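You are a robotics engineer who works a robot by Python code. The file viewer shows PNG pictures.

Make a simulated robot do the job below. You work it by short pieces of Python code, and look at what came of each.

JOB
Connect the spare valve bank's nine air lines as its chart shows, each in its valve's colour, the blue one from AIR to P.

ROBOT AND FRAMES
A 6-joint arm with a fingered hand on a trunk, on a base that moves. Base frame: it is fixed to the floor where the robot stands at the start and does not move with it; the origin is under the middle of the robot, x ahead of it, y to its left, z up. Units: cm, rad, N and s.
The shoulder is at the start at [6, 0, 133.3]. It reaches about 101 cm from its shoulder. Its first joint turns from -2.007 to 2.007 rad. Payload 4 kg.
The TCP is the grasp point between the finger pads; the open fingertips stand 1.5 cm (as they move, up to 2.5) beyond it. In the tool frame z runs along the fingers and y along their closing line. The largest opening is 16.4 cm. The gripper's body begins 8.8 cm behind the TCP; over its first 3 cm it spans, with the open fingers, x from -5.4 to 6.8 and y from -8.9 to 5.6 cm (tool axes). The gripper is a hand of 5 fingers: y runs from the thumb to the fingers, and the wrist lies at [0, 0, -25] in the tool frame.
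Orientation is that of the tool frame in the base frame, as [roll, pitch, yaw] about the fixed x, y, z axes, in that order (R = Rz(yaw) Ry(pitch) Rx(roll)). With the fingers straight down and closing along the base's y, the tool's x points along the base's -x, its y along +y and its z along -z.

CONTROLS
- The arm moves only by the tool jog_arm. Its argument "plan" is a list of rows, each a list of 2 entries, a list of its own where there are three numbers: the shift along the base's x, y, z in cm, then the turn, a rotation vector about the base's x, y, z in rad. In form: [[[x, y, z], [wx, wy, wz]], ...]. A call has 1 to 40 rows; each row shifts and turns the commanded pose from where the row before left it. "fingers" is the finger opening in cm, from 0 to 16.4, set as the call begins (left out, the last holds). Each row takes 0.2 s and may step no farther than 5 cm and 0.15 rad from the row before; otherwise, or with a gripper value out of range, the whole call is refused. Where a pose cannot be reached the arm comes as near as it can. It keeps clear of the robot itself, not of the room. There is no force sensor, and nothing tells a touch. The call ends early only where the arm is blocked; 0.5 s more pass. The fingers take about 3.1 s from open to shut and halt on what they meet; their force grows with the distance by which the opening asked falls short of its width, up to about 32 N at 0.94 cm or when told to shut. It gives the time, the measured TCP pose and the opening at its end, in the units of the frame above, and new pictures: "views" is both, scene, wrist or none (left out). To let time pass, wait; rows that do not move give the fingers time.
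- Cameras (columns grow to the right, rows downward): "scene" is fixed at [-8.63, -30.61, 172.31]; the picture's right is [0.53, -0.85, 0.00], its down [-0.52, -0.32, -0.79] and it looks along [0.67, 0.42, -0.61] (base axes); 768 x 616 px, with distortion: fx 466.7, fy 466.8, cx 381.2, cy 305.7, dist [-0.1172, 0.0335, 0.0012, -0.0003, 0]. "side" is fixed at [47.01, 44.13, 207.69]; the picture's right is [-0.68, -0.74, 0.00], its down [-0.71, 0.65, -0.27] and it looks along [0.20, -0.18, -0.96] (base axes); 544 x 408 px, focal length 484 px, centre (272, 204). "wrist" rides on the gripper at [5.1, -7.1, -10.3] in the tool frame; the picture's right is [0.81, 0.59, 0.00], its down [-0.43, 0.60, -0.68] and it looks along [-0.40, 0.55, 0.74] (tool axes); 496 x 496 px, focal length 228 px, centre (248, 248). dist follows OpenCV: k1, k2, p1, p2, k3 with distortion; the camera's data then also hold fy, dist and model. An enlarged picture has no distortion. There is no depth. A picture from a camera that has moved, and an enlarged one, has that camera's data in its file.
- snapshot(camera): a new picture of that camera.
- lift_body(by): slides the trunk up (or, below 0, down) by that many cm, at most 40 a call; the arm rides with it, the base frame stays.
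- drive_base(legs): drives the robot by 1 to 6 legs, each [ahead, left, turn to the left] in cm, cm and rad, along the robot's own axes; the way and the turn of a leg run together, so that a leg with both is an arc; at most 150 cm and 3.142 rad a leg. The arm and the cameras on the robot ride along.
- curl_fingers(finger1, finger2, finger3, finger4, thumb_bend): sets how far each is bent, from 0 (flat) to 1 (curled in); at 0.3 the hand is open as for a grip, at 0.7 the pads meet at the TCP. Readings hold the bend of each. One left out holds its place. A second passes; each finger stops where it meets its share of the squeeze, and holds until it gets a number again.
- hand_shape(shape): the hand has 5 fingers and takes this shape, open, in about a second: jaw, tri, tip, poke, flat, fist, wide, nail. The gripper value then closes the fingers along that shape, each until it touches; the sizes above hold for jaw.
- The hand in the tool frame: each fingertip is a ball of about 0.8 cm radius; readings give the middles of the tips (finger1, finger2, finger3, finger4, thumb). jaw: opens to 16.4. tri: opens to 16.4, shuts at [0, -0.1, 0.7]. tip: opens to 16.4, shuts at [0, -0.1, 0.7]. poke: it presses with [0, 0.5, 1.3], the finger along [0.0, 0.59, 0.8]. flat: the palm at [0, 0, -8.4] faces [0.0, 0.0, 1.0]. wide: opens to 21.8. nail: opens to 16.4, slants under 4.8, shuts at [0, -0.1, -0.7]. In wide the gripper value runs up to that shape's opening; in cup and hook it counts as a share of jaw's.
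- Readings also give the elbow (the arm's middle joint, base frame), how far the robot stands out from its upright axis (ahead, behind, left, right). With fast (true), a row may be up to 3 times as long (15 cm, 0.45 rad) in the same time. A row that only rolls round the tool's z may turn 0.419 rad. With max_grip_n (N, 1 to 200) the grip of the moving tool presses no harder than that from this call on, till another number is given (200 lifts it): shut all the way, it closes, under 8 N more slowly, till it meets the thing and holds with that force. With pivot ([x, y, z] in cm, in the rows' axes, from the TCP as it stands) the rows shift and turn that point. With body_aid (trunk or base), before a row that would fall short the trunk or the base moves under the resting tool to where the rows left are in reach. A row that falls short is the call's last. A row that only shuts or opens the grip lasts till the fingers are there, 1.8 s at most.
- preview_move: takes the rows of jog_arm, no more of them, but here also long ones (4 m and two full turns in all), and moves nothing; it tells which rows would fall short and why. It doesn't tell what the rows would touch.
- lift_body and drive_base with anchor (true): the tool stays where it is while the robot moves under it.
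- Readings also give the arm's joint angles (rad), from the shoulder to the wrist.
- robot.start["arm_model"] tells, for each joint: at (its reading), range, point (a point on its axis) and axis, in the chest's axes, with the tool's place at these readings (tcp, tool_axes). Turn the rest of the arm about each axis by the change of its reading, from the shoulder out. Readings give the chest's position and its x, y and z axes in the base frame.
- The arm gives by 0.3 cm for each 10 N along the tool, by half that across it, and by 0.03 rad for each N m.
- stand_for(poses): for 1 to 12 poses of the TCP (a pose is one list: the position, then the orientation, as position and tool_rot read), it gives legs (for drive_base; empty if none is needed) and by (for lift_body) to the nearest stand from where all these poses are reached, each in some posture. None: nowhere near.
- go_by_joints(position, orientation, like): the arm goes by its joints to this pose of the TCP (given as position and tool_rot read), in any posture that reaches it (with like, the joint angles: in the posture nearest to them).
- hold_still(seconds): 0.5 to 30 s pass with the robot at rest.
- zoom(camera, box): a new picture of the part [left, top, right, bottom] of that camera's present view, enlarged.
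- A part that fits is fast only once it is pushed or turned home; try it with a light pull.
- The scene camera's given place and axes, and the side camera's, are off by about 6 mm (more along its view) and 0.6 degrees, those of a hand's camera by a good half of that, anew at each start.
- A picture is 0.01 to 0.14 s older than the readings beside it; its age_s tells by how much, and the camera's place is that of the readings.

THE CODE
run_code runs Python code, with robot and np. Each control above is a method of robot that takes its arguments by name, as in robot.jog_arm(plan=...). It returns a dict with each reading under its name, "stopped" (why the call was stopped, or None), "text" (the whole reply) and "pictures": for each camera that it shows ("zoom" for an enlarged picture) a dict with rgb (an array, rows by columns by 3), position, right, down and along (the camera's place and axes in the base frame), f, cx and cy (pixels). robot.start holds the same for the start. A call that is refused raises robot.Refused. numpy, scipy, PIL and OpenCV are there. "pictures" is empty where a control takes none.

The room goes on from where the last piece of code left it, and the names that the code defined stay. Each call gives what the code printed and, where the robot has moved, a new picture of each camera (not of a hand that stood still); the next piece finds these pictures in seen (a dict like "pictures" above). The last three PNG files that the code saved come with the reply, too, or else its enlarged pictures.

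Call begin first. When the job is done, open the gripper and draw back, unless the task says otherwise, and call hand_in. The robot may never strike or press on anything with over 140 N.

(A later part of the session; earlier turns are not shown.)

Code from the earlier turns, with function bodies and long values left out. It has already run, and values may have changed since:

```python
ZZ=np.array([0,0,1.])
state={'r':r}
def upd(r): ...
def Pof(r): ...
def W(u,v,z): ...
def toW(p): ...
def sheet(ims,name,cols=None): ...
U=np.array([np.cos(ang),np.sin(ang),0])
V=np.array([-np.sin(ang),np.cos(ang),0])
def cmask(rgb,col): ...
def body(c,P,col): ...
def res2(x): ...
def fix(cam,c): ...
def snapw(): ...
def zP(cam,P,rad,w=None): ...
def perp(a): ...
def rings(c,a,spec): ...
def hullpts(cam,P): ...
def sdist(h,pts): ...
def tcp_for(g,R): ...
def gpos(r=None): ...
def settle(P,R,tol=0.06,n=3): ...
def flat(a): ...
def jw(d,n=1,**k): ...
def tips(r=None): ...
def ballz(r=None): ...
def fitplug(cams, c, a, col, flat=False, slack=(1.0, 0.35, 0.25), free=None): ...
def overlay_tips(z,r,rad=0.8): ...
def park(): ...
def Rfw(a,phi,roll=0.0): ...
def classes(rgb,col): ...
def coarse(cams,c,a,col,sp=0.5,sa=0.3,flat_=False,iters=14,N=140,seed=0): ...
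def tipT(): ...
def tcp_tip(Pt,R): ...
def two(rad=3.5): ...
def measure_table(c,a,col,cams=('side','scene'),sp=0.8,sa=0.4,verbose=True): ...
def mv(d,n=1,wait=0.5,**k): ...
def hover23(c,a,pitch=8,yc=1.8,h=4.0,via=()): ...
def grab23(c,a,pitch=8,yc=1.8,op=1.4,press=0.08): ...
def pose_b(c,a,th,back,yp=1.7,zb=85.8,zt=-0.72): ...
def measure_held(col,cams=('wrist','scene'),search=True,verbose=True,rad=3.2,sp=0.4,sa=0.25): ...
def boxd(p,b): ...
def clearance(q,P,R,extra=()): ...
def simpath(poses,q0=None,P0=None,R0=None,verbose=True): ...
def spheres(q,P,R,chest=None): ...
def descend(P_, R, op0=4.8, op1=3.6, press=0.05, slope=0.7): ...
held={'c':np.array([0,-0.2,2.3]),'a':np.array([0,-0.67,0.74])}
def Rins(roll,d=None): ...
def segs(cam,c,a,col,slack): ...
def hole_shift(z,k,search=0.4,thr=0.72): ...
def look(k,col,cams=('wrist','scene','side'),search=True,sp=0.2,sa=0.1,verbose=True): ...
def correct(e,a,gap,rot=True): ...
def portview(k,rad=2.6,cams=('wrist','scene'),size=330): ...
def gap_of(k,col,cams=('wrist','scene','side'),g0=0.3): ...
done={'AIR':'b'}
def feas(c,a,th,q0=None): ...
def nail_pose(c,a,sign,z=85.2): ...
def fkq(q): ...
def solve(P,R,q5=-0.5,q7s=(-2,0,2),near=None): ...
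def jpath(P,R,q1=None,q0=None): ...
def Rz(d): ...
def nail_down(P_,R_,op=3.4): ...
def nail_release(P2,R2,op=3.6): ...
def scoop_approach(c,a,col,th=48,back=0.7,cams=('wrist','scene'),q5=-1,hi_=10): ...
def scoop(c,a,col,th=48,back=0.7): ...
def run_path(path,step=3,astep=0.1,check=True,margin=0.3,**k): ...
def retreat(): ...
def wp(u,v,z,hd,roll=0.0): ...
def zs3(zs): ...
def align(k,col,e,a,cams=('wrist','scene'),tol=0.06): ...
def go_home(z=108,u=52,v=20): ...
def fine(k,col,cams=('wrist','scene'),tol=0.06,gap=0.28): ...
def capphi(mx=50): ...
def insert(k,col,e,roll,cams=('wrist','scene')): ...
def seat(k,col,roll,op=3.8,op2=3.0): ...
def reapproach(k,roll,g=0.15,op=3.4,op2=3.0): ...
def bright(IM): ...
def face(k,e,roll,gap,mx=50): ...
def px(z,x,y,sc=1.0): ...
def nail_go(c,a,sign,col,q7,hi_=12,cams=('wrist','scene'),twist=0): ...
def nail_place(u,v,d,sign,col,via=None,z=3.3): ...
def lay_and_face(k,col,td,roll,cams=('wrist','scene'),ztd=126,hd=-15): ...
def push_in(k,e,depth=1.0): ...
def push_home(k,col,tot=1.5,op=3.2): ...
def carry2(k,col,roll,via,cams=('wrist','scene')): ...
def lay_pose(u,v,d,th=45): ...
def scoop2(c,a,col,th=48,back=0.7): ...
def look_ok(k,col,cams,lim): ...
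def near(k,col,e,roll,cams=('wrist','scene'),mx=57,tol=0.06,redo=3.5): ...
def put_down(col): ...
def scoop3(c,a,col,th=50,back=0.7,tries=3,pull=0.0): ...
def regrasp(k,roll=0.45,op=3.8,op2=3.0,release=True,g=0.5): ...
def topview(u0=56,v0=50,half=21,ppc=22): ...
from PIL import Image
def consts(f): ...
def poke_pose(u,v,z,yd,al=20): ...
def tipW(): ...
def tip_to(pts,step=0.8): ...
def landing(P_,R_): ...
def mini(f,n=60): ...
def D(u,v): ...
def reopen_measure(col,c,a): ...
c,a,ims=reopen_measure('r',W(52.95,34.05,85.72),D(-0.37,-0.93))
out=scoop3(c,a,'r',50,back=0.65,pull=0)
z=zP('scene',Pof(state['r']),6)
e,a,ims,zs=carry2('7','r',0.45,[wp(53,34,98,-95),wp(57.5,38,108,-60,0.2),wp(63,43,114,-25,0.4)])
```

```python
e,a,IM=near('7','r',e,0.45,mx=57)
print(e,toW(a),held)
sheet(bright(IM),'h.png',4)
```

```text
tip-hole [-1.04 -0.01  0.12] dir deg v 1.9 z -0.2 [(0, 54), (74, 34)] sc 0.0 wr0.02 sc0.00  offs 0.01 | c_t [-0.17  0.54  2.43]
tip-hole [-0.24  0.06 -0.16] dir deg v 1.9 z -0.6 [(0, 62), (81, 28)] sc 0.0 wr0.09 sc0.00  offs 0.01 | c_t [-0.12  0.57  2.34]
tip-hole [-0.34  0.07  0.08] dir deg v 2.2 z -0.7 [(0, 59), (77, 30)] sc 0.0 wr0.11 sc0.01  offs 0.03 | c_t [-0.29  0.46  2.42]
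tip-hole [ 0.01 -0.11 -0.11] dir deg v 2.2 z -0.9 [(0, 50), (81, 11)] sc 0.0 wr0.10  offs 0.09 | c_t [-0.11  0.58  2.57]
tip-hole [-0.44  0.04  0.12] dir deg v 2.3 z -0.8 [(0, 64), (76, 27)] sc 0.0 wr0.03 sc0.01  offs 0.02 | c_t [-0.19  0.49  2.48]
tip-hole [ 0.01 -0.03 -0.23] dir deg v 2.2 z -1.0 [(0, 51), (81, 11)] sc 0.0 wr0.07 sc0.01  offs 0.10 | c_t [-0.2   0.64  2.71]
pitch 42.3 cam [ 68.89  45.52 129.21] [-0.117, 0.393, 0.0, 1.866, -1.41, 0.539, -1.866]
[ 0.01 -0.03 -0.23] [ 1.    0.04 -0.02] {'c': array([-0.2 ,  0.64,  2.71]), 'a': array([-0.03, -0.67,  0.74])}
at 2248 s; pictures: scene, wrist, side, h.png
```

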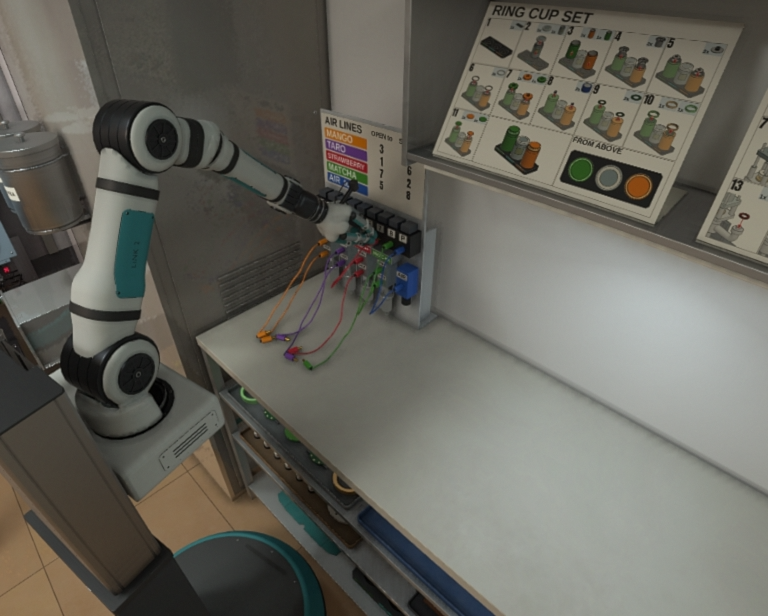

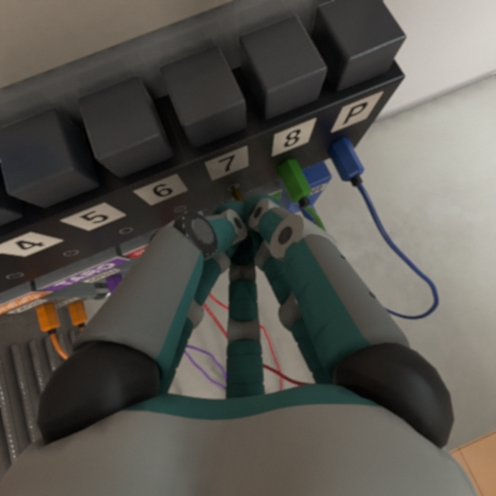

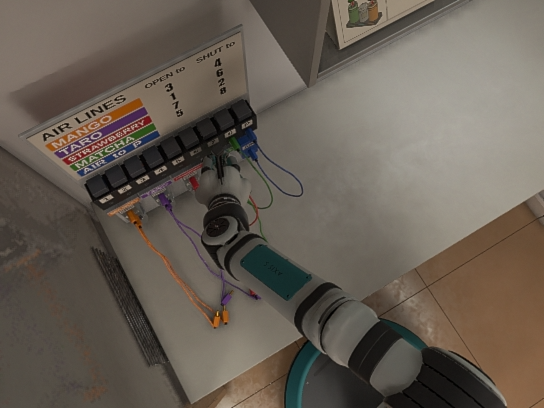

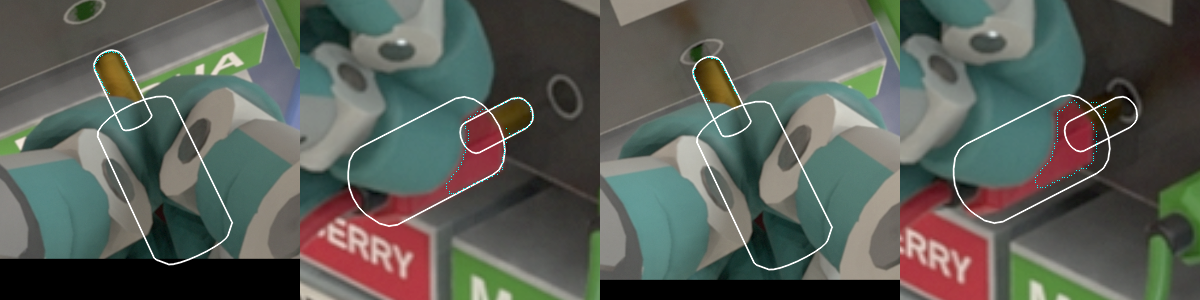

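```python
mini(look,420); mini(near,420); mini(push_in,200); mini(look_ok,200); mini(face,150)
mv(-0.35*U,1)
held['c']=np.array([-0.18,0.53,2.43])
for i in range(2):
    e,a,ims,zs=look('7','r',cams=('wrist','scene'),search=False)
sheet(bright(ims)+bright(portview('7',rad=1.6,size=300)),'h.png',4)
```

```text
look state 'r' =r Rof + NULL r () =R Pof + NULL r () R held 'c' @ + =c, R held 'a' @ =a snapw + NULL () =w =zs '' =tag cams =cam zP + NULL cam 0.5 c 1.5 a * + port k + * 3.2 w () =z hole_shift + NULL z k () =sh sh cam 'wrist' sorted + NULL port k <code object <lambda> at 0x7fbc10ac4160, file "<string>", line 6> ('key',) () 1 4 =k2 proj + NULL w port k2 () =p 15 p 0 480 15 p 1 330 hole_shift + NULL zP + NULL 'wrist' port k2 1.5 w () k2 () =sh sh sh z 'position' sh + z 'position' = tag, cam None 2 '%.2f ' np linalg norm + NULL|self sh () % + += =tag zs append + NULL|self z () 0 =s_ search coarse + NULL zs, c a, col sp, sa 8 80 ('iters', 'N') () =c, a =s_ fitplug + NULL zs, c a, col (0.25, 0.15) ('slack',) () =c, a =ims =n n state 'n' = R T c Pof + NULL r () - @ held 'c' = R T a @ held 'a' = toW + NULL c 2.75 a * + port k - () =e verbose print + NULL 'tip-hole' e 'dir deg v %.1f z %.1f' tuple + NULL np degrees + NULL|self np arcsin + NULL|self toW + NULL a () 1 None () () () % n 'sc %.1f' s_ % tag 'offs %.2f' np abs + NULL|self state 'offs' () max + NULL|self () % '| c_t' held 'c' () e a ims zs
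near False state 'fixdir' = face + NULL k, e roll 1.1 mx () look_ok + NULL k, col cams 0.6 () =e, a =ims, zs ims =IM np degrees + NULL|self np arccos + NULL|self a U @ () () redo face + NULL k, e roll 0.9 mx () look_ok + NULL k, col cams 0.5 () =e, a =ims, zs ims =IM True state 'fixdir' = mv + NULL W + NULL -0.3 e 0 - e 1 e 2 () 2 () look_ok + NULL k, col cams 0.45 () =e, a =ims, zs range + NULL 4 () =i np linalg norm + NULL|self e 1 None () tol e 0 -0.4 mv + NULL W + NULL -0.22 e 0 - e 1 e 2 () 1 () look_ok + NULL k, col cams 0.45 () =e, a =ims, zs False state 'fixdir' = state 'r' =r print + NULL 'pitch %.1f' np degrees + NULL|self np arccos + NULL|self Rof + NULL r () None None 2 U @ () () % 'cam' toW + NULL Pof + NULL r () Rof + NULL r () np array + NULL|self (5.6, -7.8, -11.3) () @ + () r 'joint angles' () e, a IM, ims +
push_in Pof + NULL state 'r' () =P0 mv + NULL W + NULL 0.1 -0.7 e 1 * -0.7 e 2 * () 1 0 ('wait',) () =r mv + NULL W + NULL 0.3 e 0 - 0 0 () 3 () =r toW + NULL Pof + NULL r () P0 - () =d1 portview + NULL k () =IM mv + NULL depth 0.4 - U * 3 () =r print + NULL 'pushed' d1 toW + NULL Pof + NULL r () P0 - () 'want %.2f' depth, e 0 - % r 'bend' () IM portview + NULL k () +
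look_ok held 'c' copy + NULL|self () held 'a' copy + NULL|self () =keep look + NULL k, col cams False ('cams', 'search') () =e, a =ims, zs ims state 'ims' = zs state 'zs' = state 'n' =n np linalg norm + NULL|self tipT + NULL () keep 0 2.75 keep 1 * + - () =jump n 0 1 25 n 1 1 8 jump, lim keep held 'c' = held 'a' = sheet + NULL bright + NULL ims zs3 + NULL zs () + () 'h.png' len + NULL ims () () RuntimeError + NULL 'bad fit jump %.2f' jump % () e, a ims, zs
face state 'r' =r Pof + NULL r () Rof + NULL r () tipT + NULL () @ + =tip held 'a' copy + NULL|self () =keep capphi + NULL mx () held 'a' = Rins + NULL roll () =R1, keep held 'a' = run_path + NULL tip W + NULL gap e 0 - e 1 e 2 () + R1 tipT + NULL () @ - R1 0.6 0.03 -1 ('step', 'astep', 'margin') () upd + NULL robot hold_still + NULL|self 0.5 ('seconds',) () ()
tip-hole [-0.54  0.02 -0.05] dir deg v 2.7 z -0.9 [(0, 62), (74, 29)] sc 0.0 wr0.11 sc0.00  offs 0.01 | c_t [-0.05  0.44  2.3 ]
tip-hole [-0.54  0.03 -0.05] dir deg v 3.2 z -1.0 [(0, 62), (74, 31)] sc 0.0 wr0.11 sc0.00  offs 0.02 | c_t [-0.04  0.45  2.29]
at 2249 s; pictures: scene, wrist, side, h.png
```

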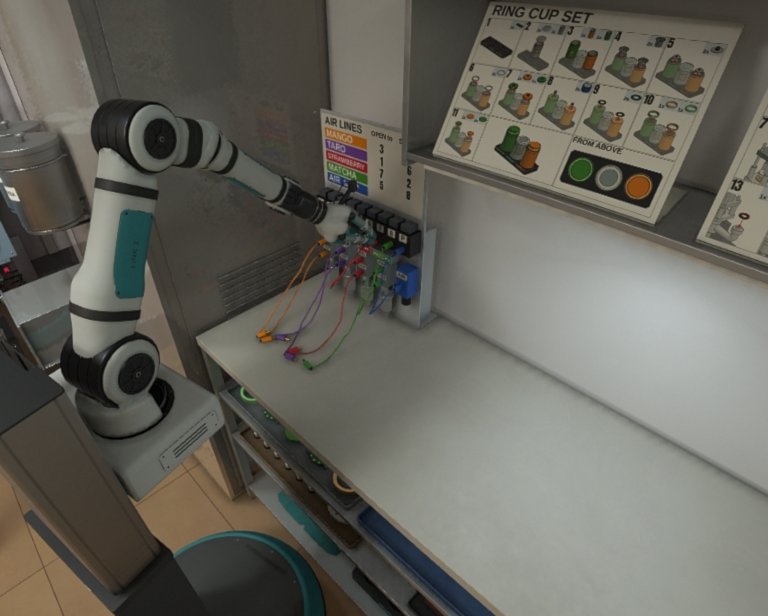

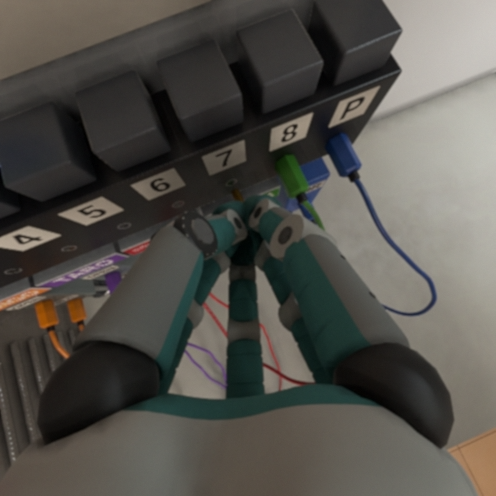

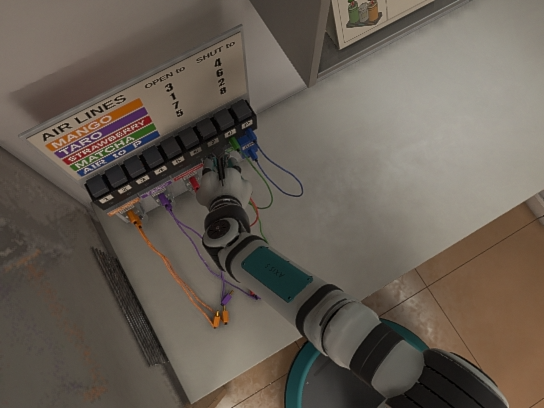

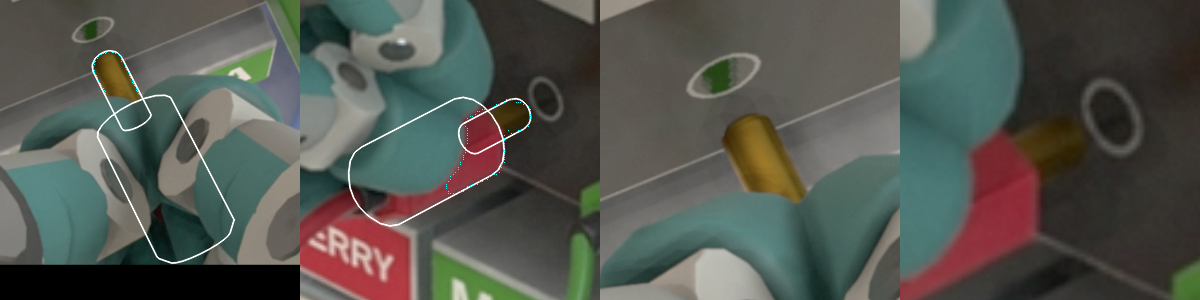

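```python
IM=push_in('7',e)
sheet(bright(IM),'h.png',4)
```

```text
pushed [ 1.   -0.01  0.27] [ 1.49 -0.04  0.34] want 1.54 [0.66, 0.65, 0.65, 0.66, 0.7]
at 2253 s; pictures: scene, wrist, side, h.png
```

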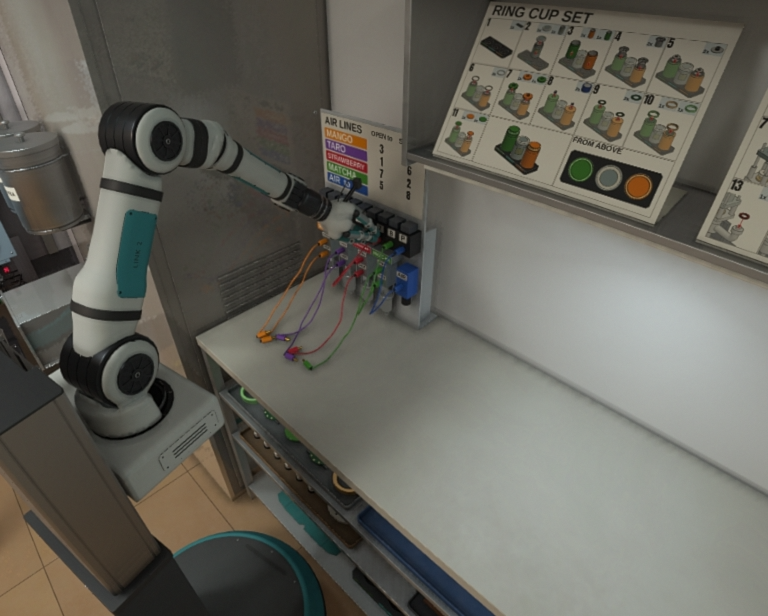

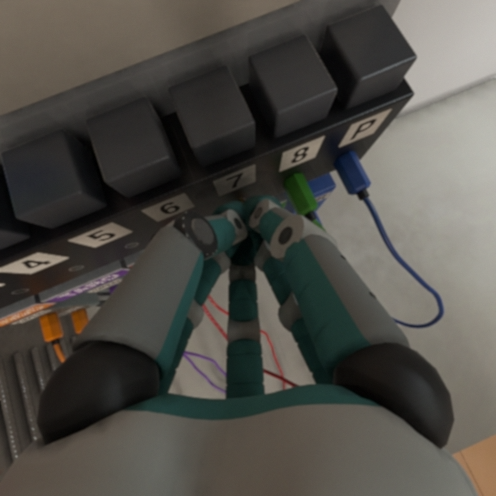

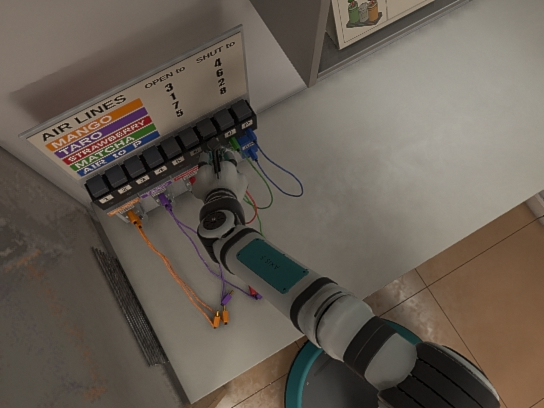

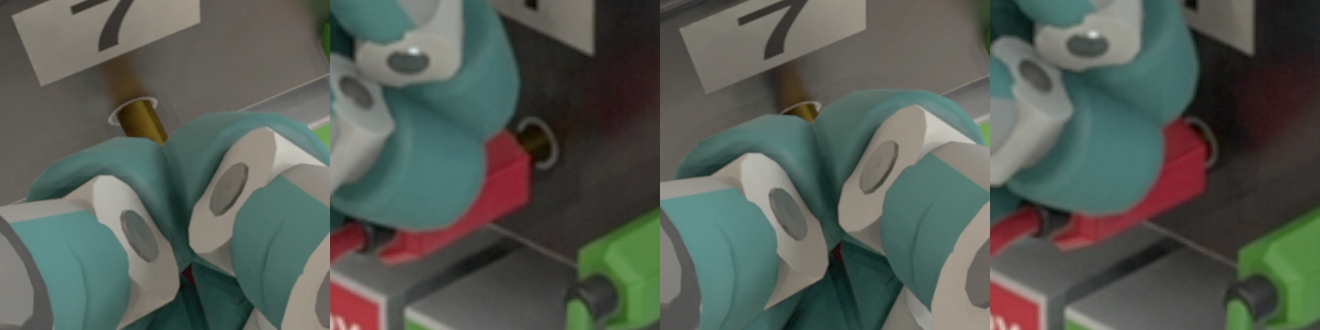

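```python
mini(regrasp,400); mini(push_home,400); mini(retreat,100); mini(seat,100)
out=regrasp('7',roll=0.3,op=3.5,op2=2.8,g=0.55)
print(type(out))
sheet(bright(portview('7')),'h.png',4)
```

```text
regrasp release mv + NULL -0.4 U * 2 2.4 ('fingers',) () =r mv + NULL -0.65 U * 2 op ('fingers',) () =r Rgrip + NULL U roll np radians + NULL|self 25 () () =Rr port k g 1.35 + 0.35 + U * - Rr np array + NULL|self (0, 0, 0.7) () @ - =Pc run_path + NULL Pc 0.9 U * - Rr 0.4 0.03 -1 ('step', 'astep', 'margin') () =r settle + NULL Pc 0.9 U * - Rr 1 ('n',) () =r mv + NULL Pc Pof + NULL r () - 3 op2 ('fingers',) () =r settle + NULL Pc, Rr 0.12 2 ('tol', 'n') () =r Pc state 'Pc' = Rr state 'Rr' = print + NULL 'regrasp err' toW + NULL Pof + NULL r () Pc - () r 'joint angles' () r
push_home mv + NULL (0, 0, 0) 1 0 30 ('fingers', 'max_grip_n') () =r Pof + NULL r () =P0 print + NULL 'grip' r 'gripper_width' r 'bend' toW + NULL P0 state 'Pc' - () () int + NULL round + NULL tot 0.3 / () () =n =o range + NULL n () =i mv + NULL 0.3 U * 2 () =r, o append + NULL|self toW + NULL Pof + NULL r () P0 - () round + NULL|self 2 () () print + NULL o () max + NULL 0.3 n 0.3 * max + NULL o -1 0 0.2 () - 0.1 + () =back mv + NULL back U * 2 () =r print + NULL 'relaxed' toW + NULL Pof + NULL r () P0 - () () mv + NULL (0, 0, 0) 2 op 8 ('fingers', 'max_grip_n') () =r gap_of + NULL k, col ()
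retreat mv + NULL W + NULL -1.2 0 0.3 () 2 3.4 0 ('fingers', 'wait') () =r mv + NULL W + NULL -3 0 2.5 () 3 0 ('wait',) () =r mv + NULL W + NULL -4 0 3 () 3 0.5 ('wait',) () =r, r
seat Pof + NULL state 'r' () =P0 mv + NULL 0.3 U * 2 () =r print + NULL toW + NULL Pof + NULL r () P0 - () () regrasp + NULL k, roll op, op2 ('roll', 'op', 'op2') () =r gap_of + NULL k, col () =IM IM push_home + NULL k, col min + NULL 3.2 op2 0.2 + () ('op',) () +
regrasp err [ 0.08  0.05 -0.02] [-0.049, 0.438, 0.0, 2.025, -2.428, 0.574, -0.792]
<class 'dict'>
at 2264 s; pictures: scene, wrist, side, h.png
```

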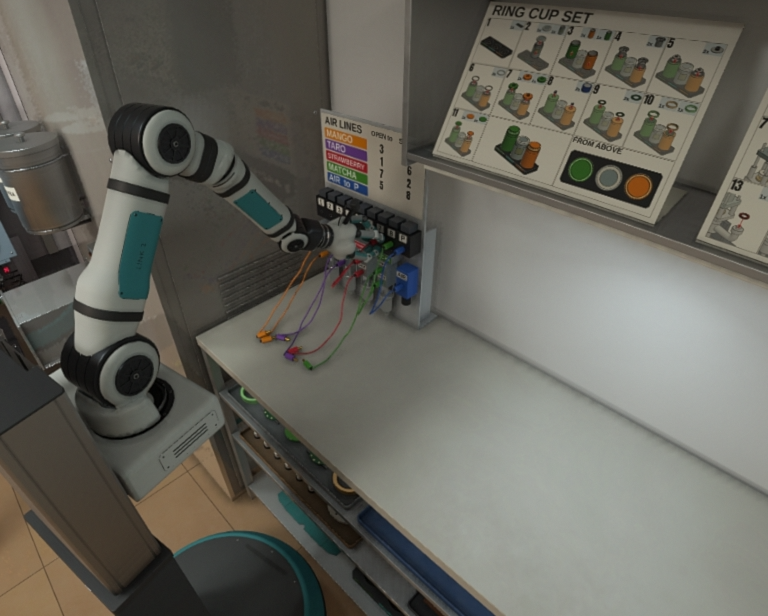

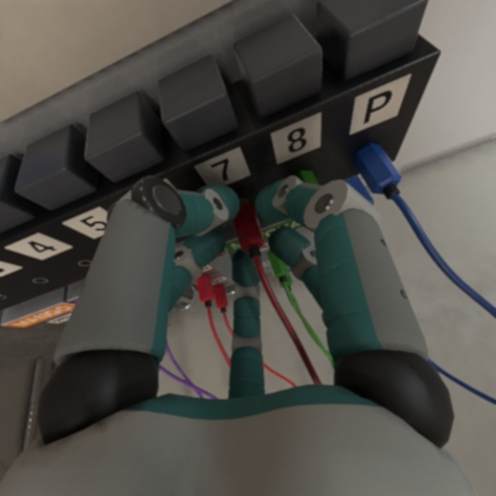

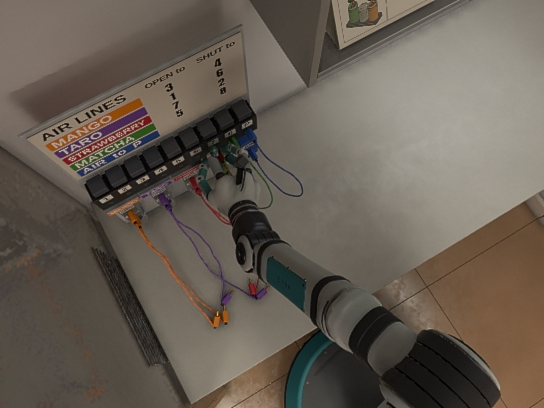

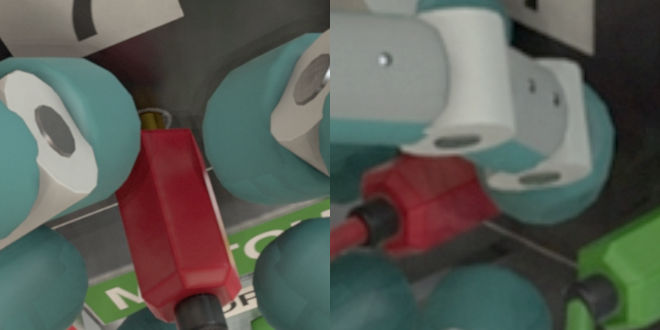

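```python
IM=push_home('7','r',tot=1.5)
retreat()
IM2=gap_of('7','r')
sheet(bright(list(IM)+list(IM2)),'h.png',3)
```

```text
grip 1.27 [0.67, 0.68, 0.7, 0.7, 0.66] [ 0.17  0.05 -0.08]
[-0.05 -0.    0.19] [0.   0.   0.21] [0.1  0.15 0.25] [0.15 0.05 0.02] [0.8  0.01 0.21]
relaxed [0.61 0.1  0.13]
at 2279 s; pictures: scene, wrist, side, h.png
```

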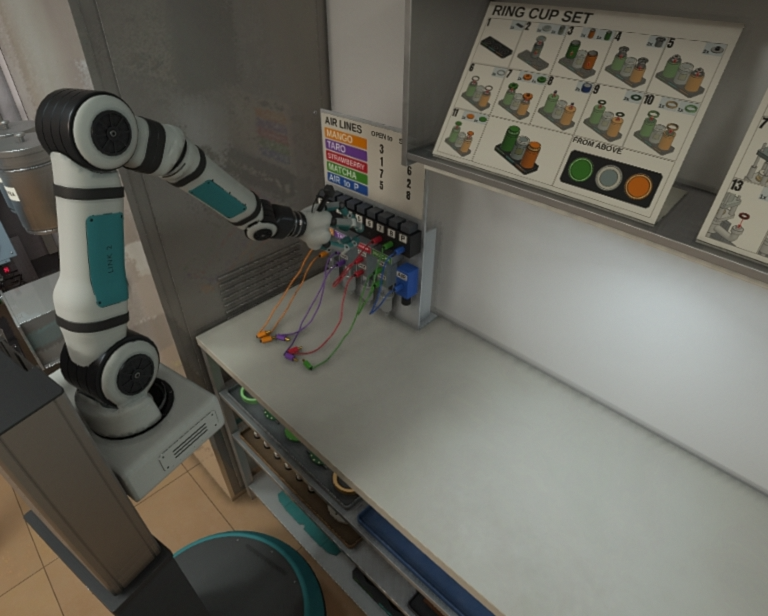

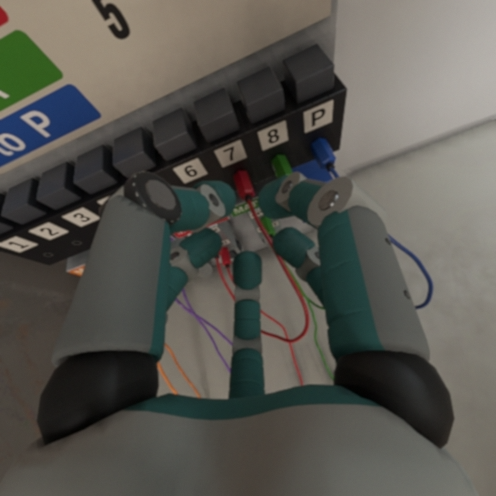

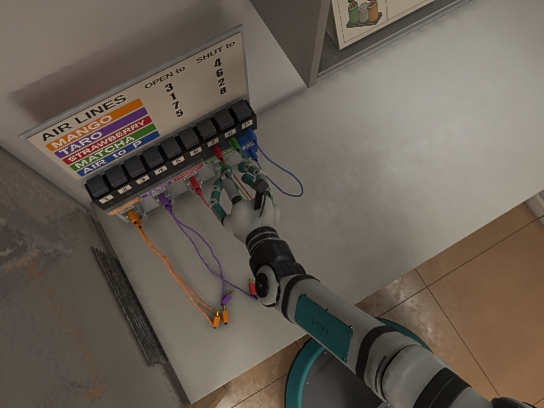

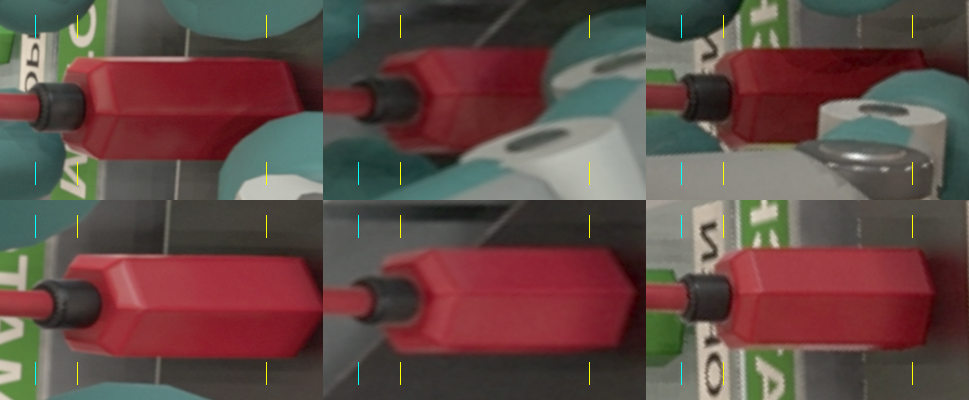

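```python
done['7']='r'
go_home(u=50,v=10,z=112)
def tv(**k):
    r=topview(**k); Image.fromarray(r).save('top.png')
tv()
```

```text
at 2286 s; pictures: scene, wrist, side, top.png
```

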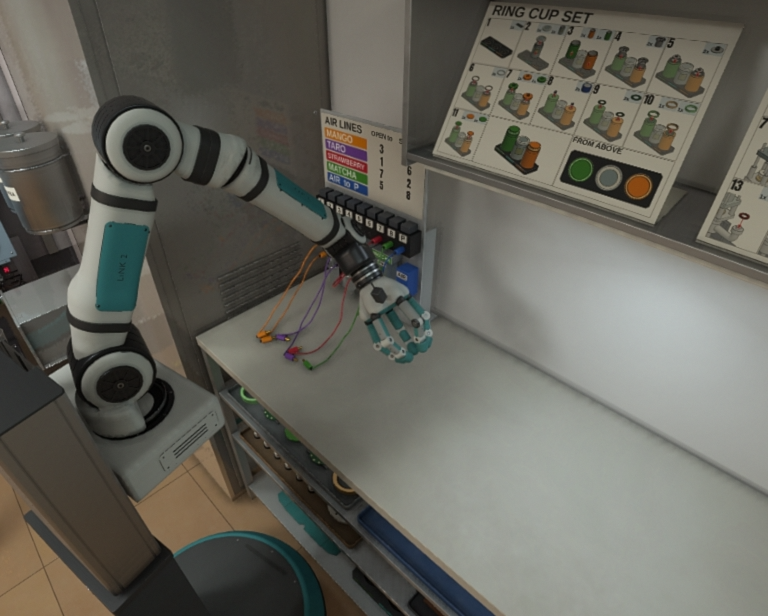

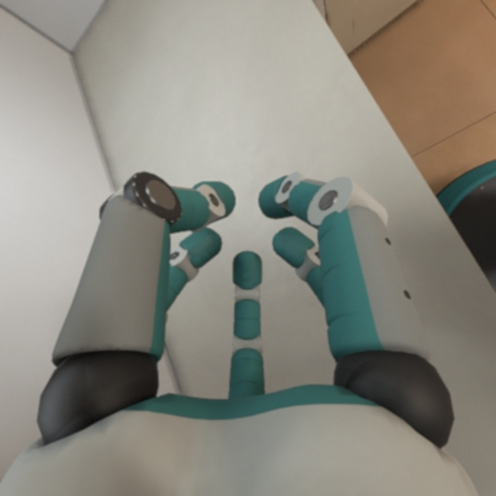

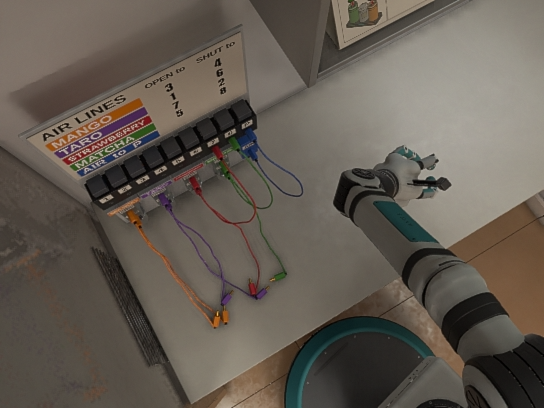

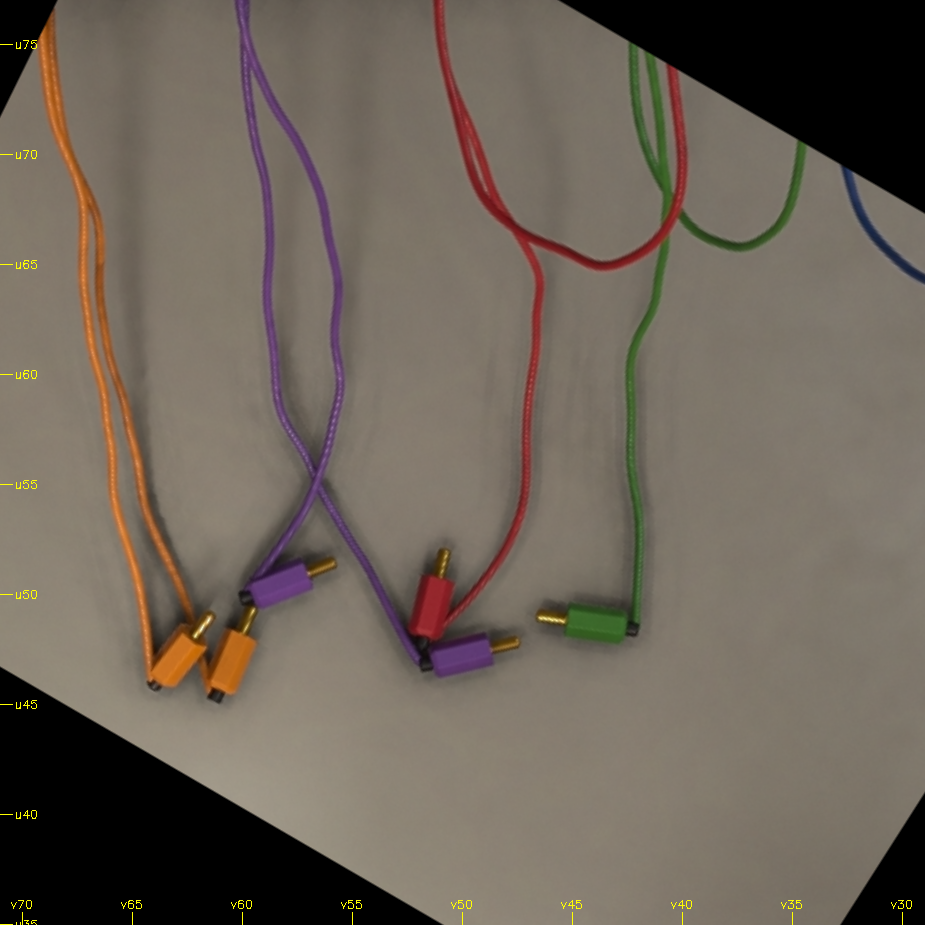

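```python
state['pinh']=36; state['pins']=0.45; state['occ']=''
c,a,ims=measure_table(W(48.65,43.9,85.72),D(0.1,1),'g',cams=('side','scene'),sp=0.5,sa=0.2)
c,a,ims=nail_go(c,a,1,'g',0.3)
P_,R_=nail_pose(c+0.35*a,a,1)
print(landing(P_,R_), state['r']['joint angles'])
sheet(ims,'h.png')
```

```text
plug [48.68 43.87 85.71] [ 0.15  0.99 -0.  ] [(162, 62), (148, 24)] score 10.4
plug [48.7  43.81 85.71] [ 0.16  0.99 -0.01] [(249, 118), (100, 25)] score 8.8
[array([47.1, 55.4, 85.9]), array([51. , 45.2, 85.9]), array([50.6, 42.4, 85.9]), array([43.5, 33.6, 86.4]), array([46.4, 44.5, 86. ])] [0.021, 0.569, 0.0, 2.089, 0.012, 0.489, 0.325]
at 2299 s; pictures: scene, wrist, side, h.png
```

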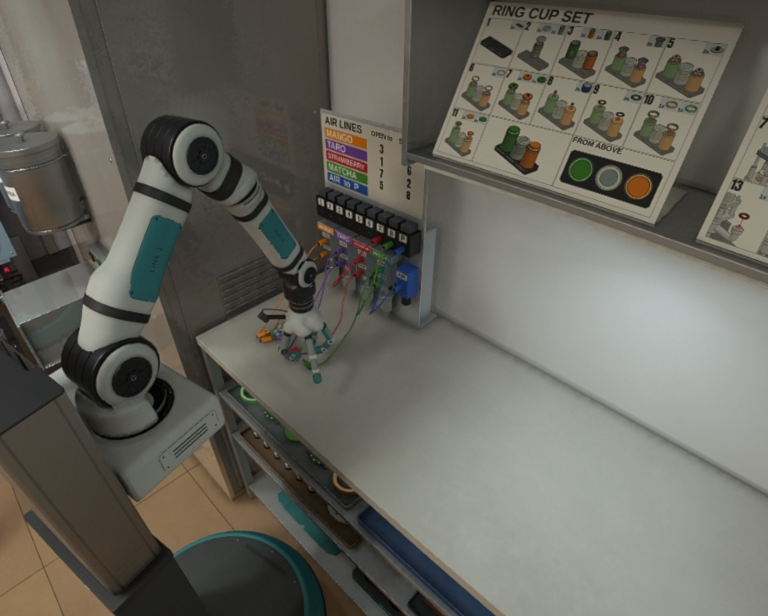

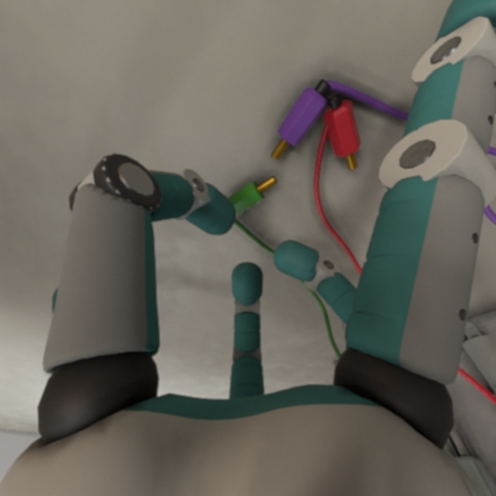

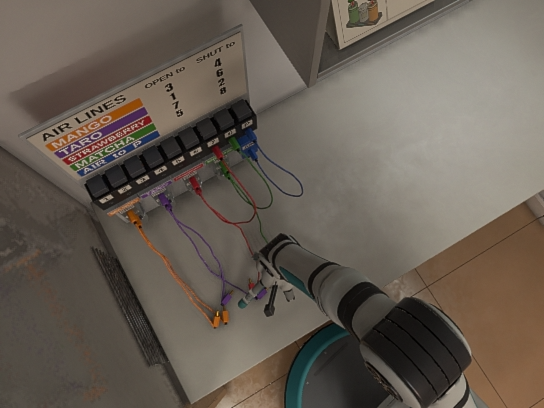

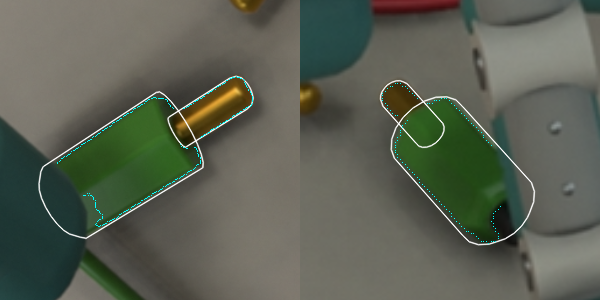

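```python
a2=Rz(9)@a
P_,R_=nail_pose(c+0.45*a,a2,1)
print(landing(P_,R_))
nail_down(P_,R_,op=2.9)
def wz(P,rad=4): return zP('wrist',P,rad,snapw())['rgb']
sheet([wz(Pof(state['r']))],'h.png')
```

```text
[array([45.4, 55.1, 85.9]), array([50.9, 45.6, 85.9]), array([50.9, 42.8, 85.9]), array([45.3, 33. , 86.4]), array([46.4, 44.3, 86. ])]
down [ 0.12 -0.08  0.15] [1.21 1.1  1.03 1.39 1.15]
w 1.11 [0.14, 0.72, 0.73, 0.16, 0.62]
w 1.1
at 2308 s; pictures: scene, wrist, side, h.png
```

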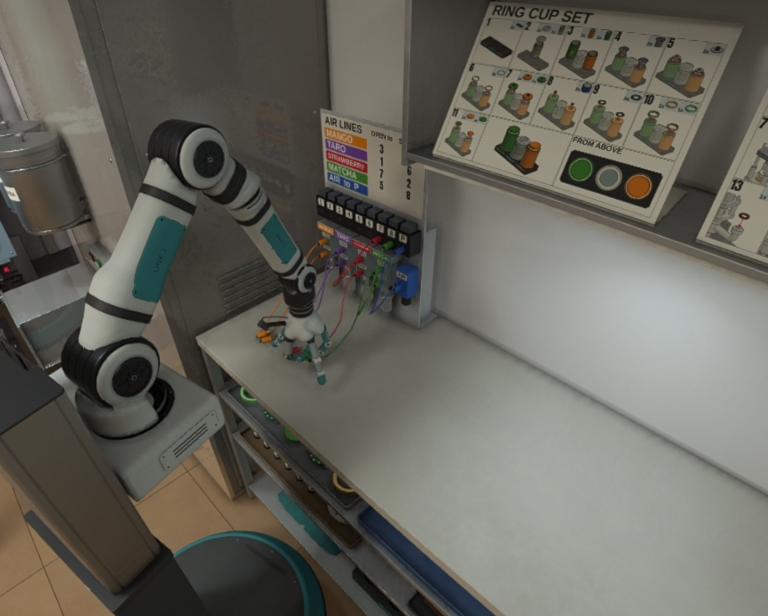

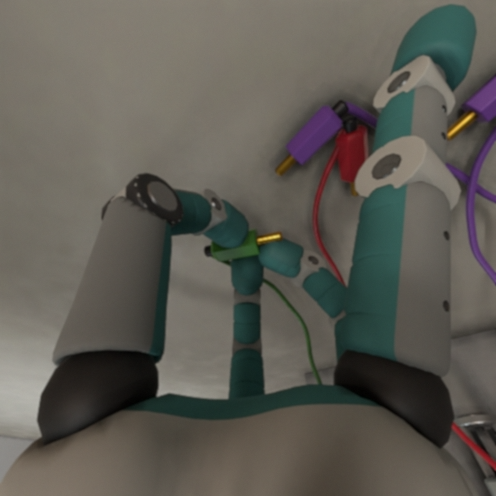

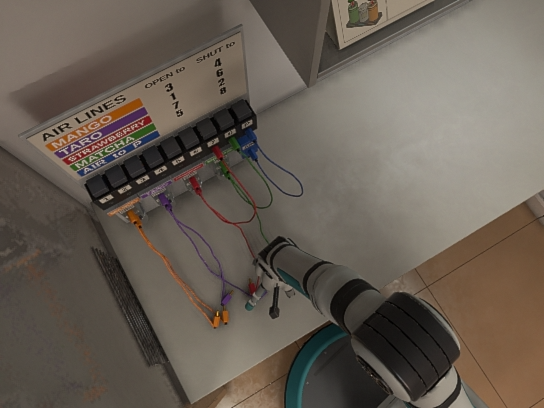

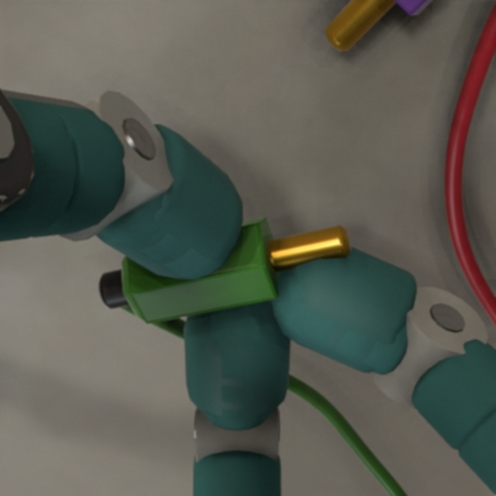

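```python
def H(deg): return D(np.cos(np.radians(deg)),np.sin(np.radians(deg)))
via=[nail_pose(W(49,41,0),H(95),1,z=92.5),nail_pose(W(48.5,36,0),H(150),1,z=93),nail_pose(W(49,34,0),H(210),1,z=93),nail_pose(W(51,33,0),H(272),1,z=91)]
print(simpath(via))
c,a,ims=nail_place(51.5,33,H(275),1,'g',via=via)
print(toW(c),toW(a),state['r']['joint angles'])
z=zP('scene',c+2*V,9)
sheet(ims+[z['rgb']],'h.png')
```

```text
q [ 0.08  0.5   0.    2.11 -0.    0.52  0.05] worst 0.00 maxstep 0.05 min|q6| 0.47 clear 4.3 tip3-table
  q [ 0.19  0.48  0.    2.14 -0.    0.52 -1.02] worst 0.00 maxstep 0.09 min|q6| 0.47 clear 4.3 tip3-table
  q [ 0.24  0.48  0.    2.13 -0.    0.53 -2.12] worst 0.00 maxstep 0.09 min|q6| 0.47 clear 4.3 tip3-table
  q [ 0.21  0.56  0.    2.07 -0.16  0.49 -3.  ] worst 2.51 maxstep 0.09 min|q6| 0.47 clear 4.3 tip3-table
(array([ 0.21,  0.56,  0.  ,  2.07, -0.16,  0.49, -3.  ]), 2.512550137529847, np.float64(0.08947310005545883))
  q [ 0.08  0.5   0.    2.11 -0.    0.52  0.05] worst 0.00 maxstep 0.05 min|q6| 0.47 clear 4.3 tip3-table
  q [ 0.19  0.48  0.    2.14 -0.    0.52 -1.02] worst 0.00 maxstep 0.09 min|q6| 0.47 clear 4.3 tip3-table
  q [ 0.24  0.48  0.    2.13 -0.    0.53 -2.12] worst 0.00 maxstep 0.09 min|q6| 0.47 clear 4.3 tip3-table
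  q [ 0.21  0.56  0.    2.07 -0.16  0.49 -3.  ] worst 2.51 maxstep 0.09 min|q6| 0.47 clear 4.3 tip3-table
  q [ 0.2   0.63  0.    2.05 -0.2   0.44 -3.  ] worst 2.90 maxstep 0.09 min|q6| 0.44 clear 3.0 tip3-table
Traceback (most recent call last):
  File "code201", line 4, in <module>
    c,a,ims=nail_place(51.5,33,H(275),1,'g',via=via)
            ~~~~~~~~~~^^^^^^^^^^^^^^^^^^^^^^^^^^^^^^
  File "code125", line 4, in nail_place
    r=run_path((via or [])+[(P2+z*ZZ,R2)],step=1.2,astep=0.08,margin=-1); print('w',r['gripper_width'])
  File "code85", line 6, in run_path
    simpath(path); raise RuntimeError('path not ok')
                   ^^^^^^^^^^^^^^^^^^^^^^^^^^^^^^^^^
RuntimeError: path not ok
at 2308 s; pictures: none, as the robot has not moved
```

```python
via=[nail_pose(W(49,41,0),H(95),1,z=92.5),nail_pose(W(48.5,36,0),H(150),1,z=93),nail_pose(W(49,35,0),H(210),1,z=93),nail_pose(W(50,35,0),H(250),1,z=91)]
c,a,ims=nail_place(50.5,35,H(254),1,'g',via=via)
print(toW(c),toW(a),state['r']['joint angles'])
print(feas(c,a,50))
z=zP('scene',c+2*V,9)
sheet(ims+[z['rgb']],'h.png')
```

```text
w 1.1
plug [50.95 35.68 85.72] [-0.51 -0.86 -0.01] [(159, 43)] score 4.9
[50.95 35.68 85.72] [-0.51 -0.86 -0.01] [0.22, 0.403, 0.0, 2.087, 0.002, 0.646, -2.873]
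((np.float64(0.1464993160185124), 139, array([-0.09,  1.5 ,  0.  ,  1.15, -0.57,  1.27, -0.34])), array([ 60.79,  52.27, 103.72]))
at 2329 s; pictures: scene, wrist, side, h.png
```

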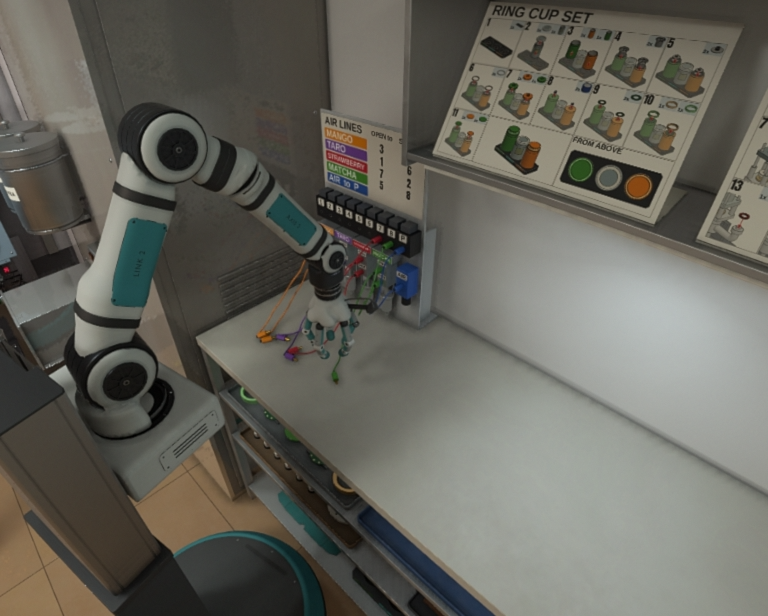

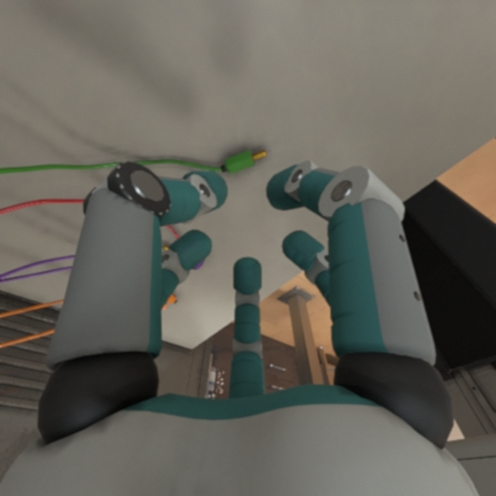

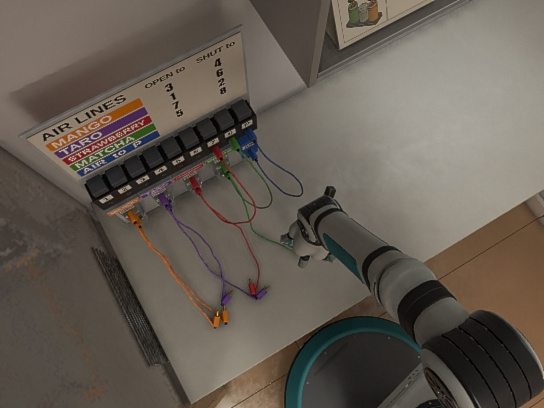

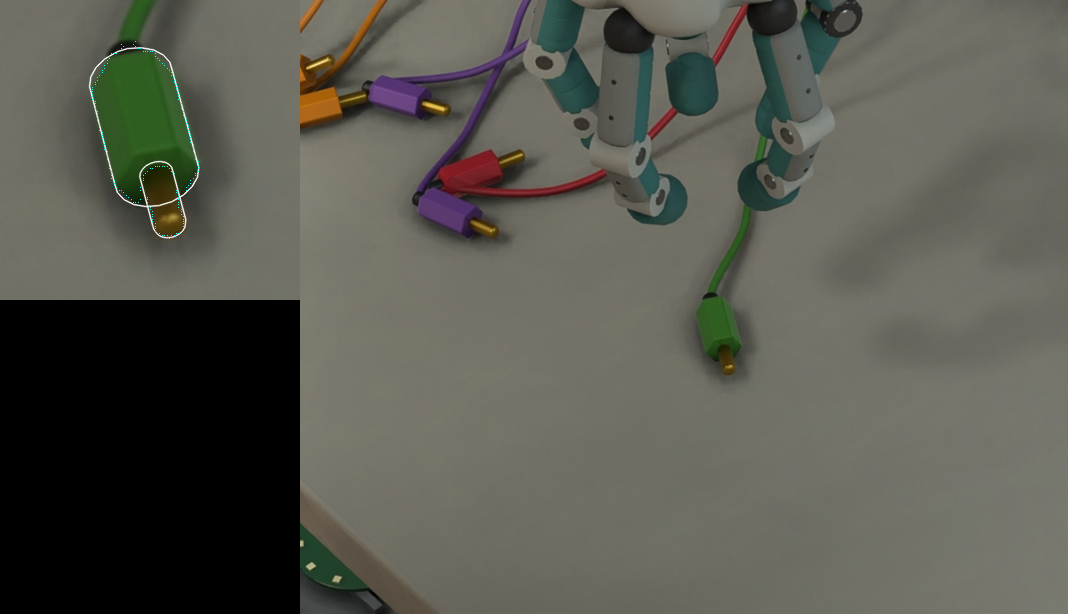

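```python
mv(-4*U+1*ZZ,2)
c,a,ims=nail_go(c,a,-1,'g',0.6,hi_=11)
P_,R_=nail_pose(c,a,-1)
print(landing(P_,R_))
nail_down(P_,R_,op=3.2)
c,a,ims=nail_place(52,34,D(-0.17,-0.98),-1,'g')
c,a,ims=scoop_approach(c,a,'g',th=50,hi_=8,q5=-1)
print(toW(c),toW(a),state['r']['joint angles'])
z=zP('scene',c+2*V,9)
sheet(ims+[z['rgb']],'h.png')
```

```text
plug [50.88 35.57 85.72] [-0.52 -0.85  0.01] [(261, 0), (126, 40)] score 7.1
[array([53.7, 47. , 86.2]), array([53.4, 35.7, 85.9]), array([52. , 33.3, 86. ]), array([42.4, 28. , 85.9]), array([48.8, 36.8, 85.9])]
down [0.04 0.11 0.26] [1.63 1.29 1.22 1.24 1.19]
w 1.24 [0.19, 0.72, 0.72, 0.13, 0.61]
w 1.24
w 1.24
plug [52.07 33.73 85.72] [-0.15 -0.99 -0.01] [(144, 41)] score 5.1
plug [52.16 33.83 85.69] [-0.16 -0.99  0.  ] [(218, 109), (146, 42)] score 9.3
[52.16 33.83 85.69] [-0.16 -0.99  0.  ] [-0.124, 0.857, 0.0, 1.772, -0.82, 1.176, -0.492]
at 2372 s; pictures: scene, wrist, side, h.png
```

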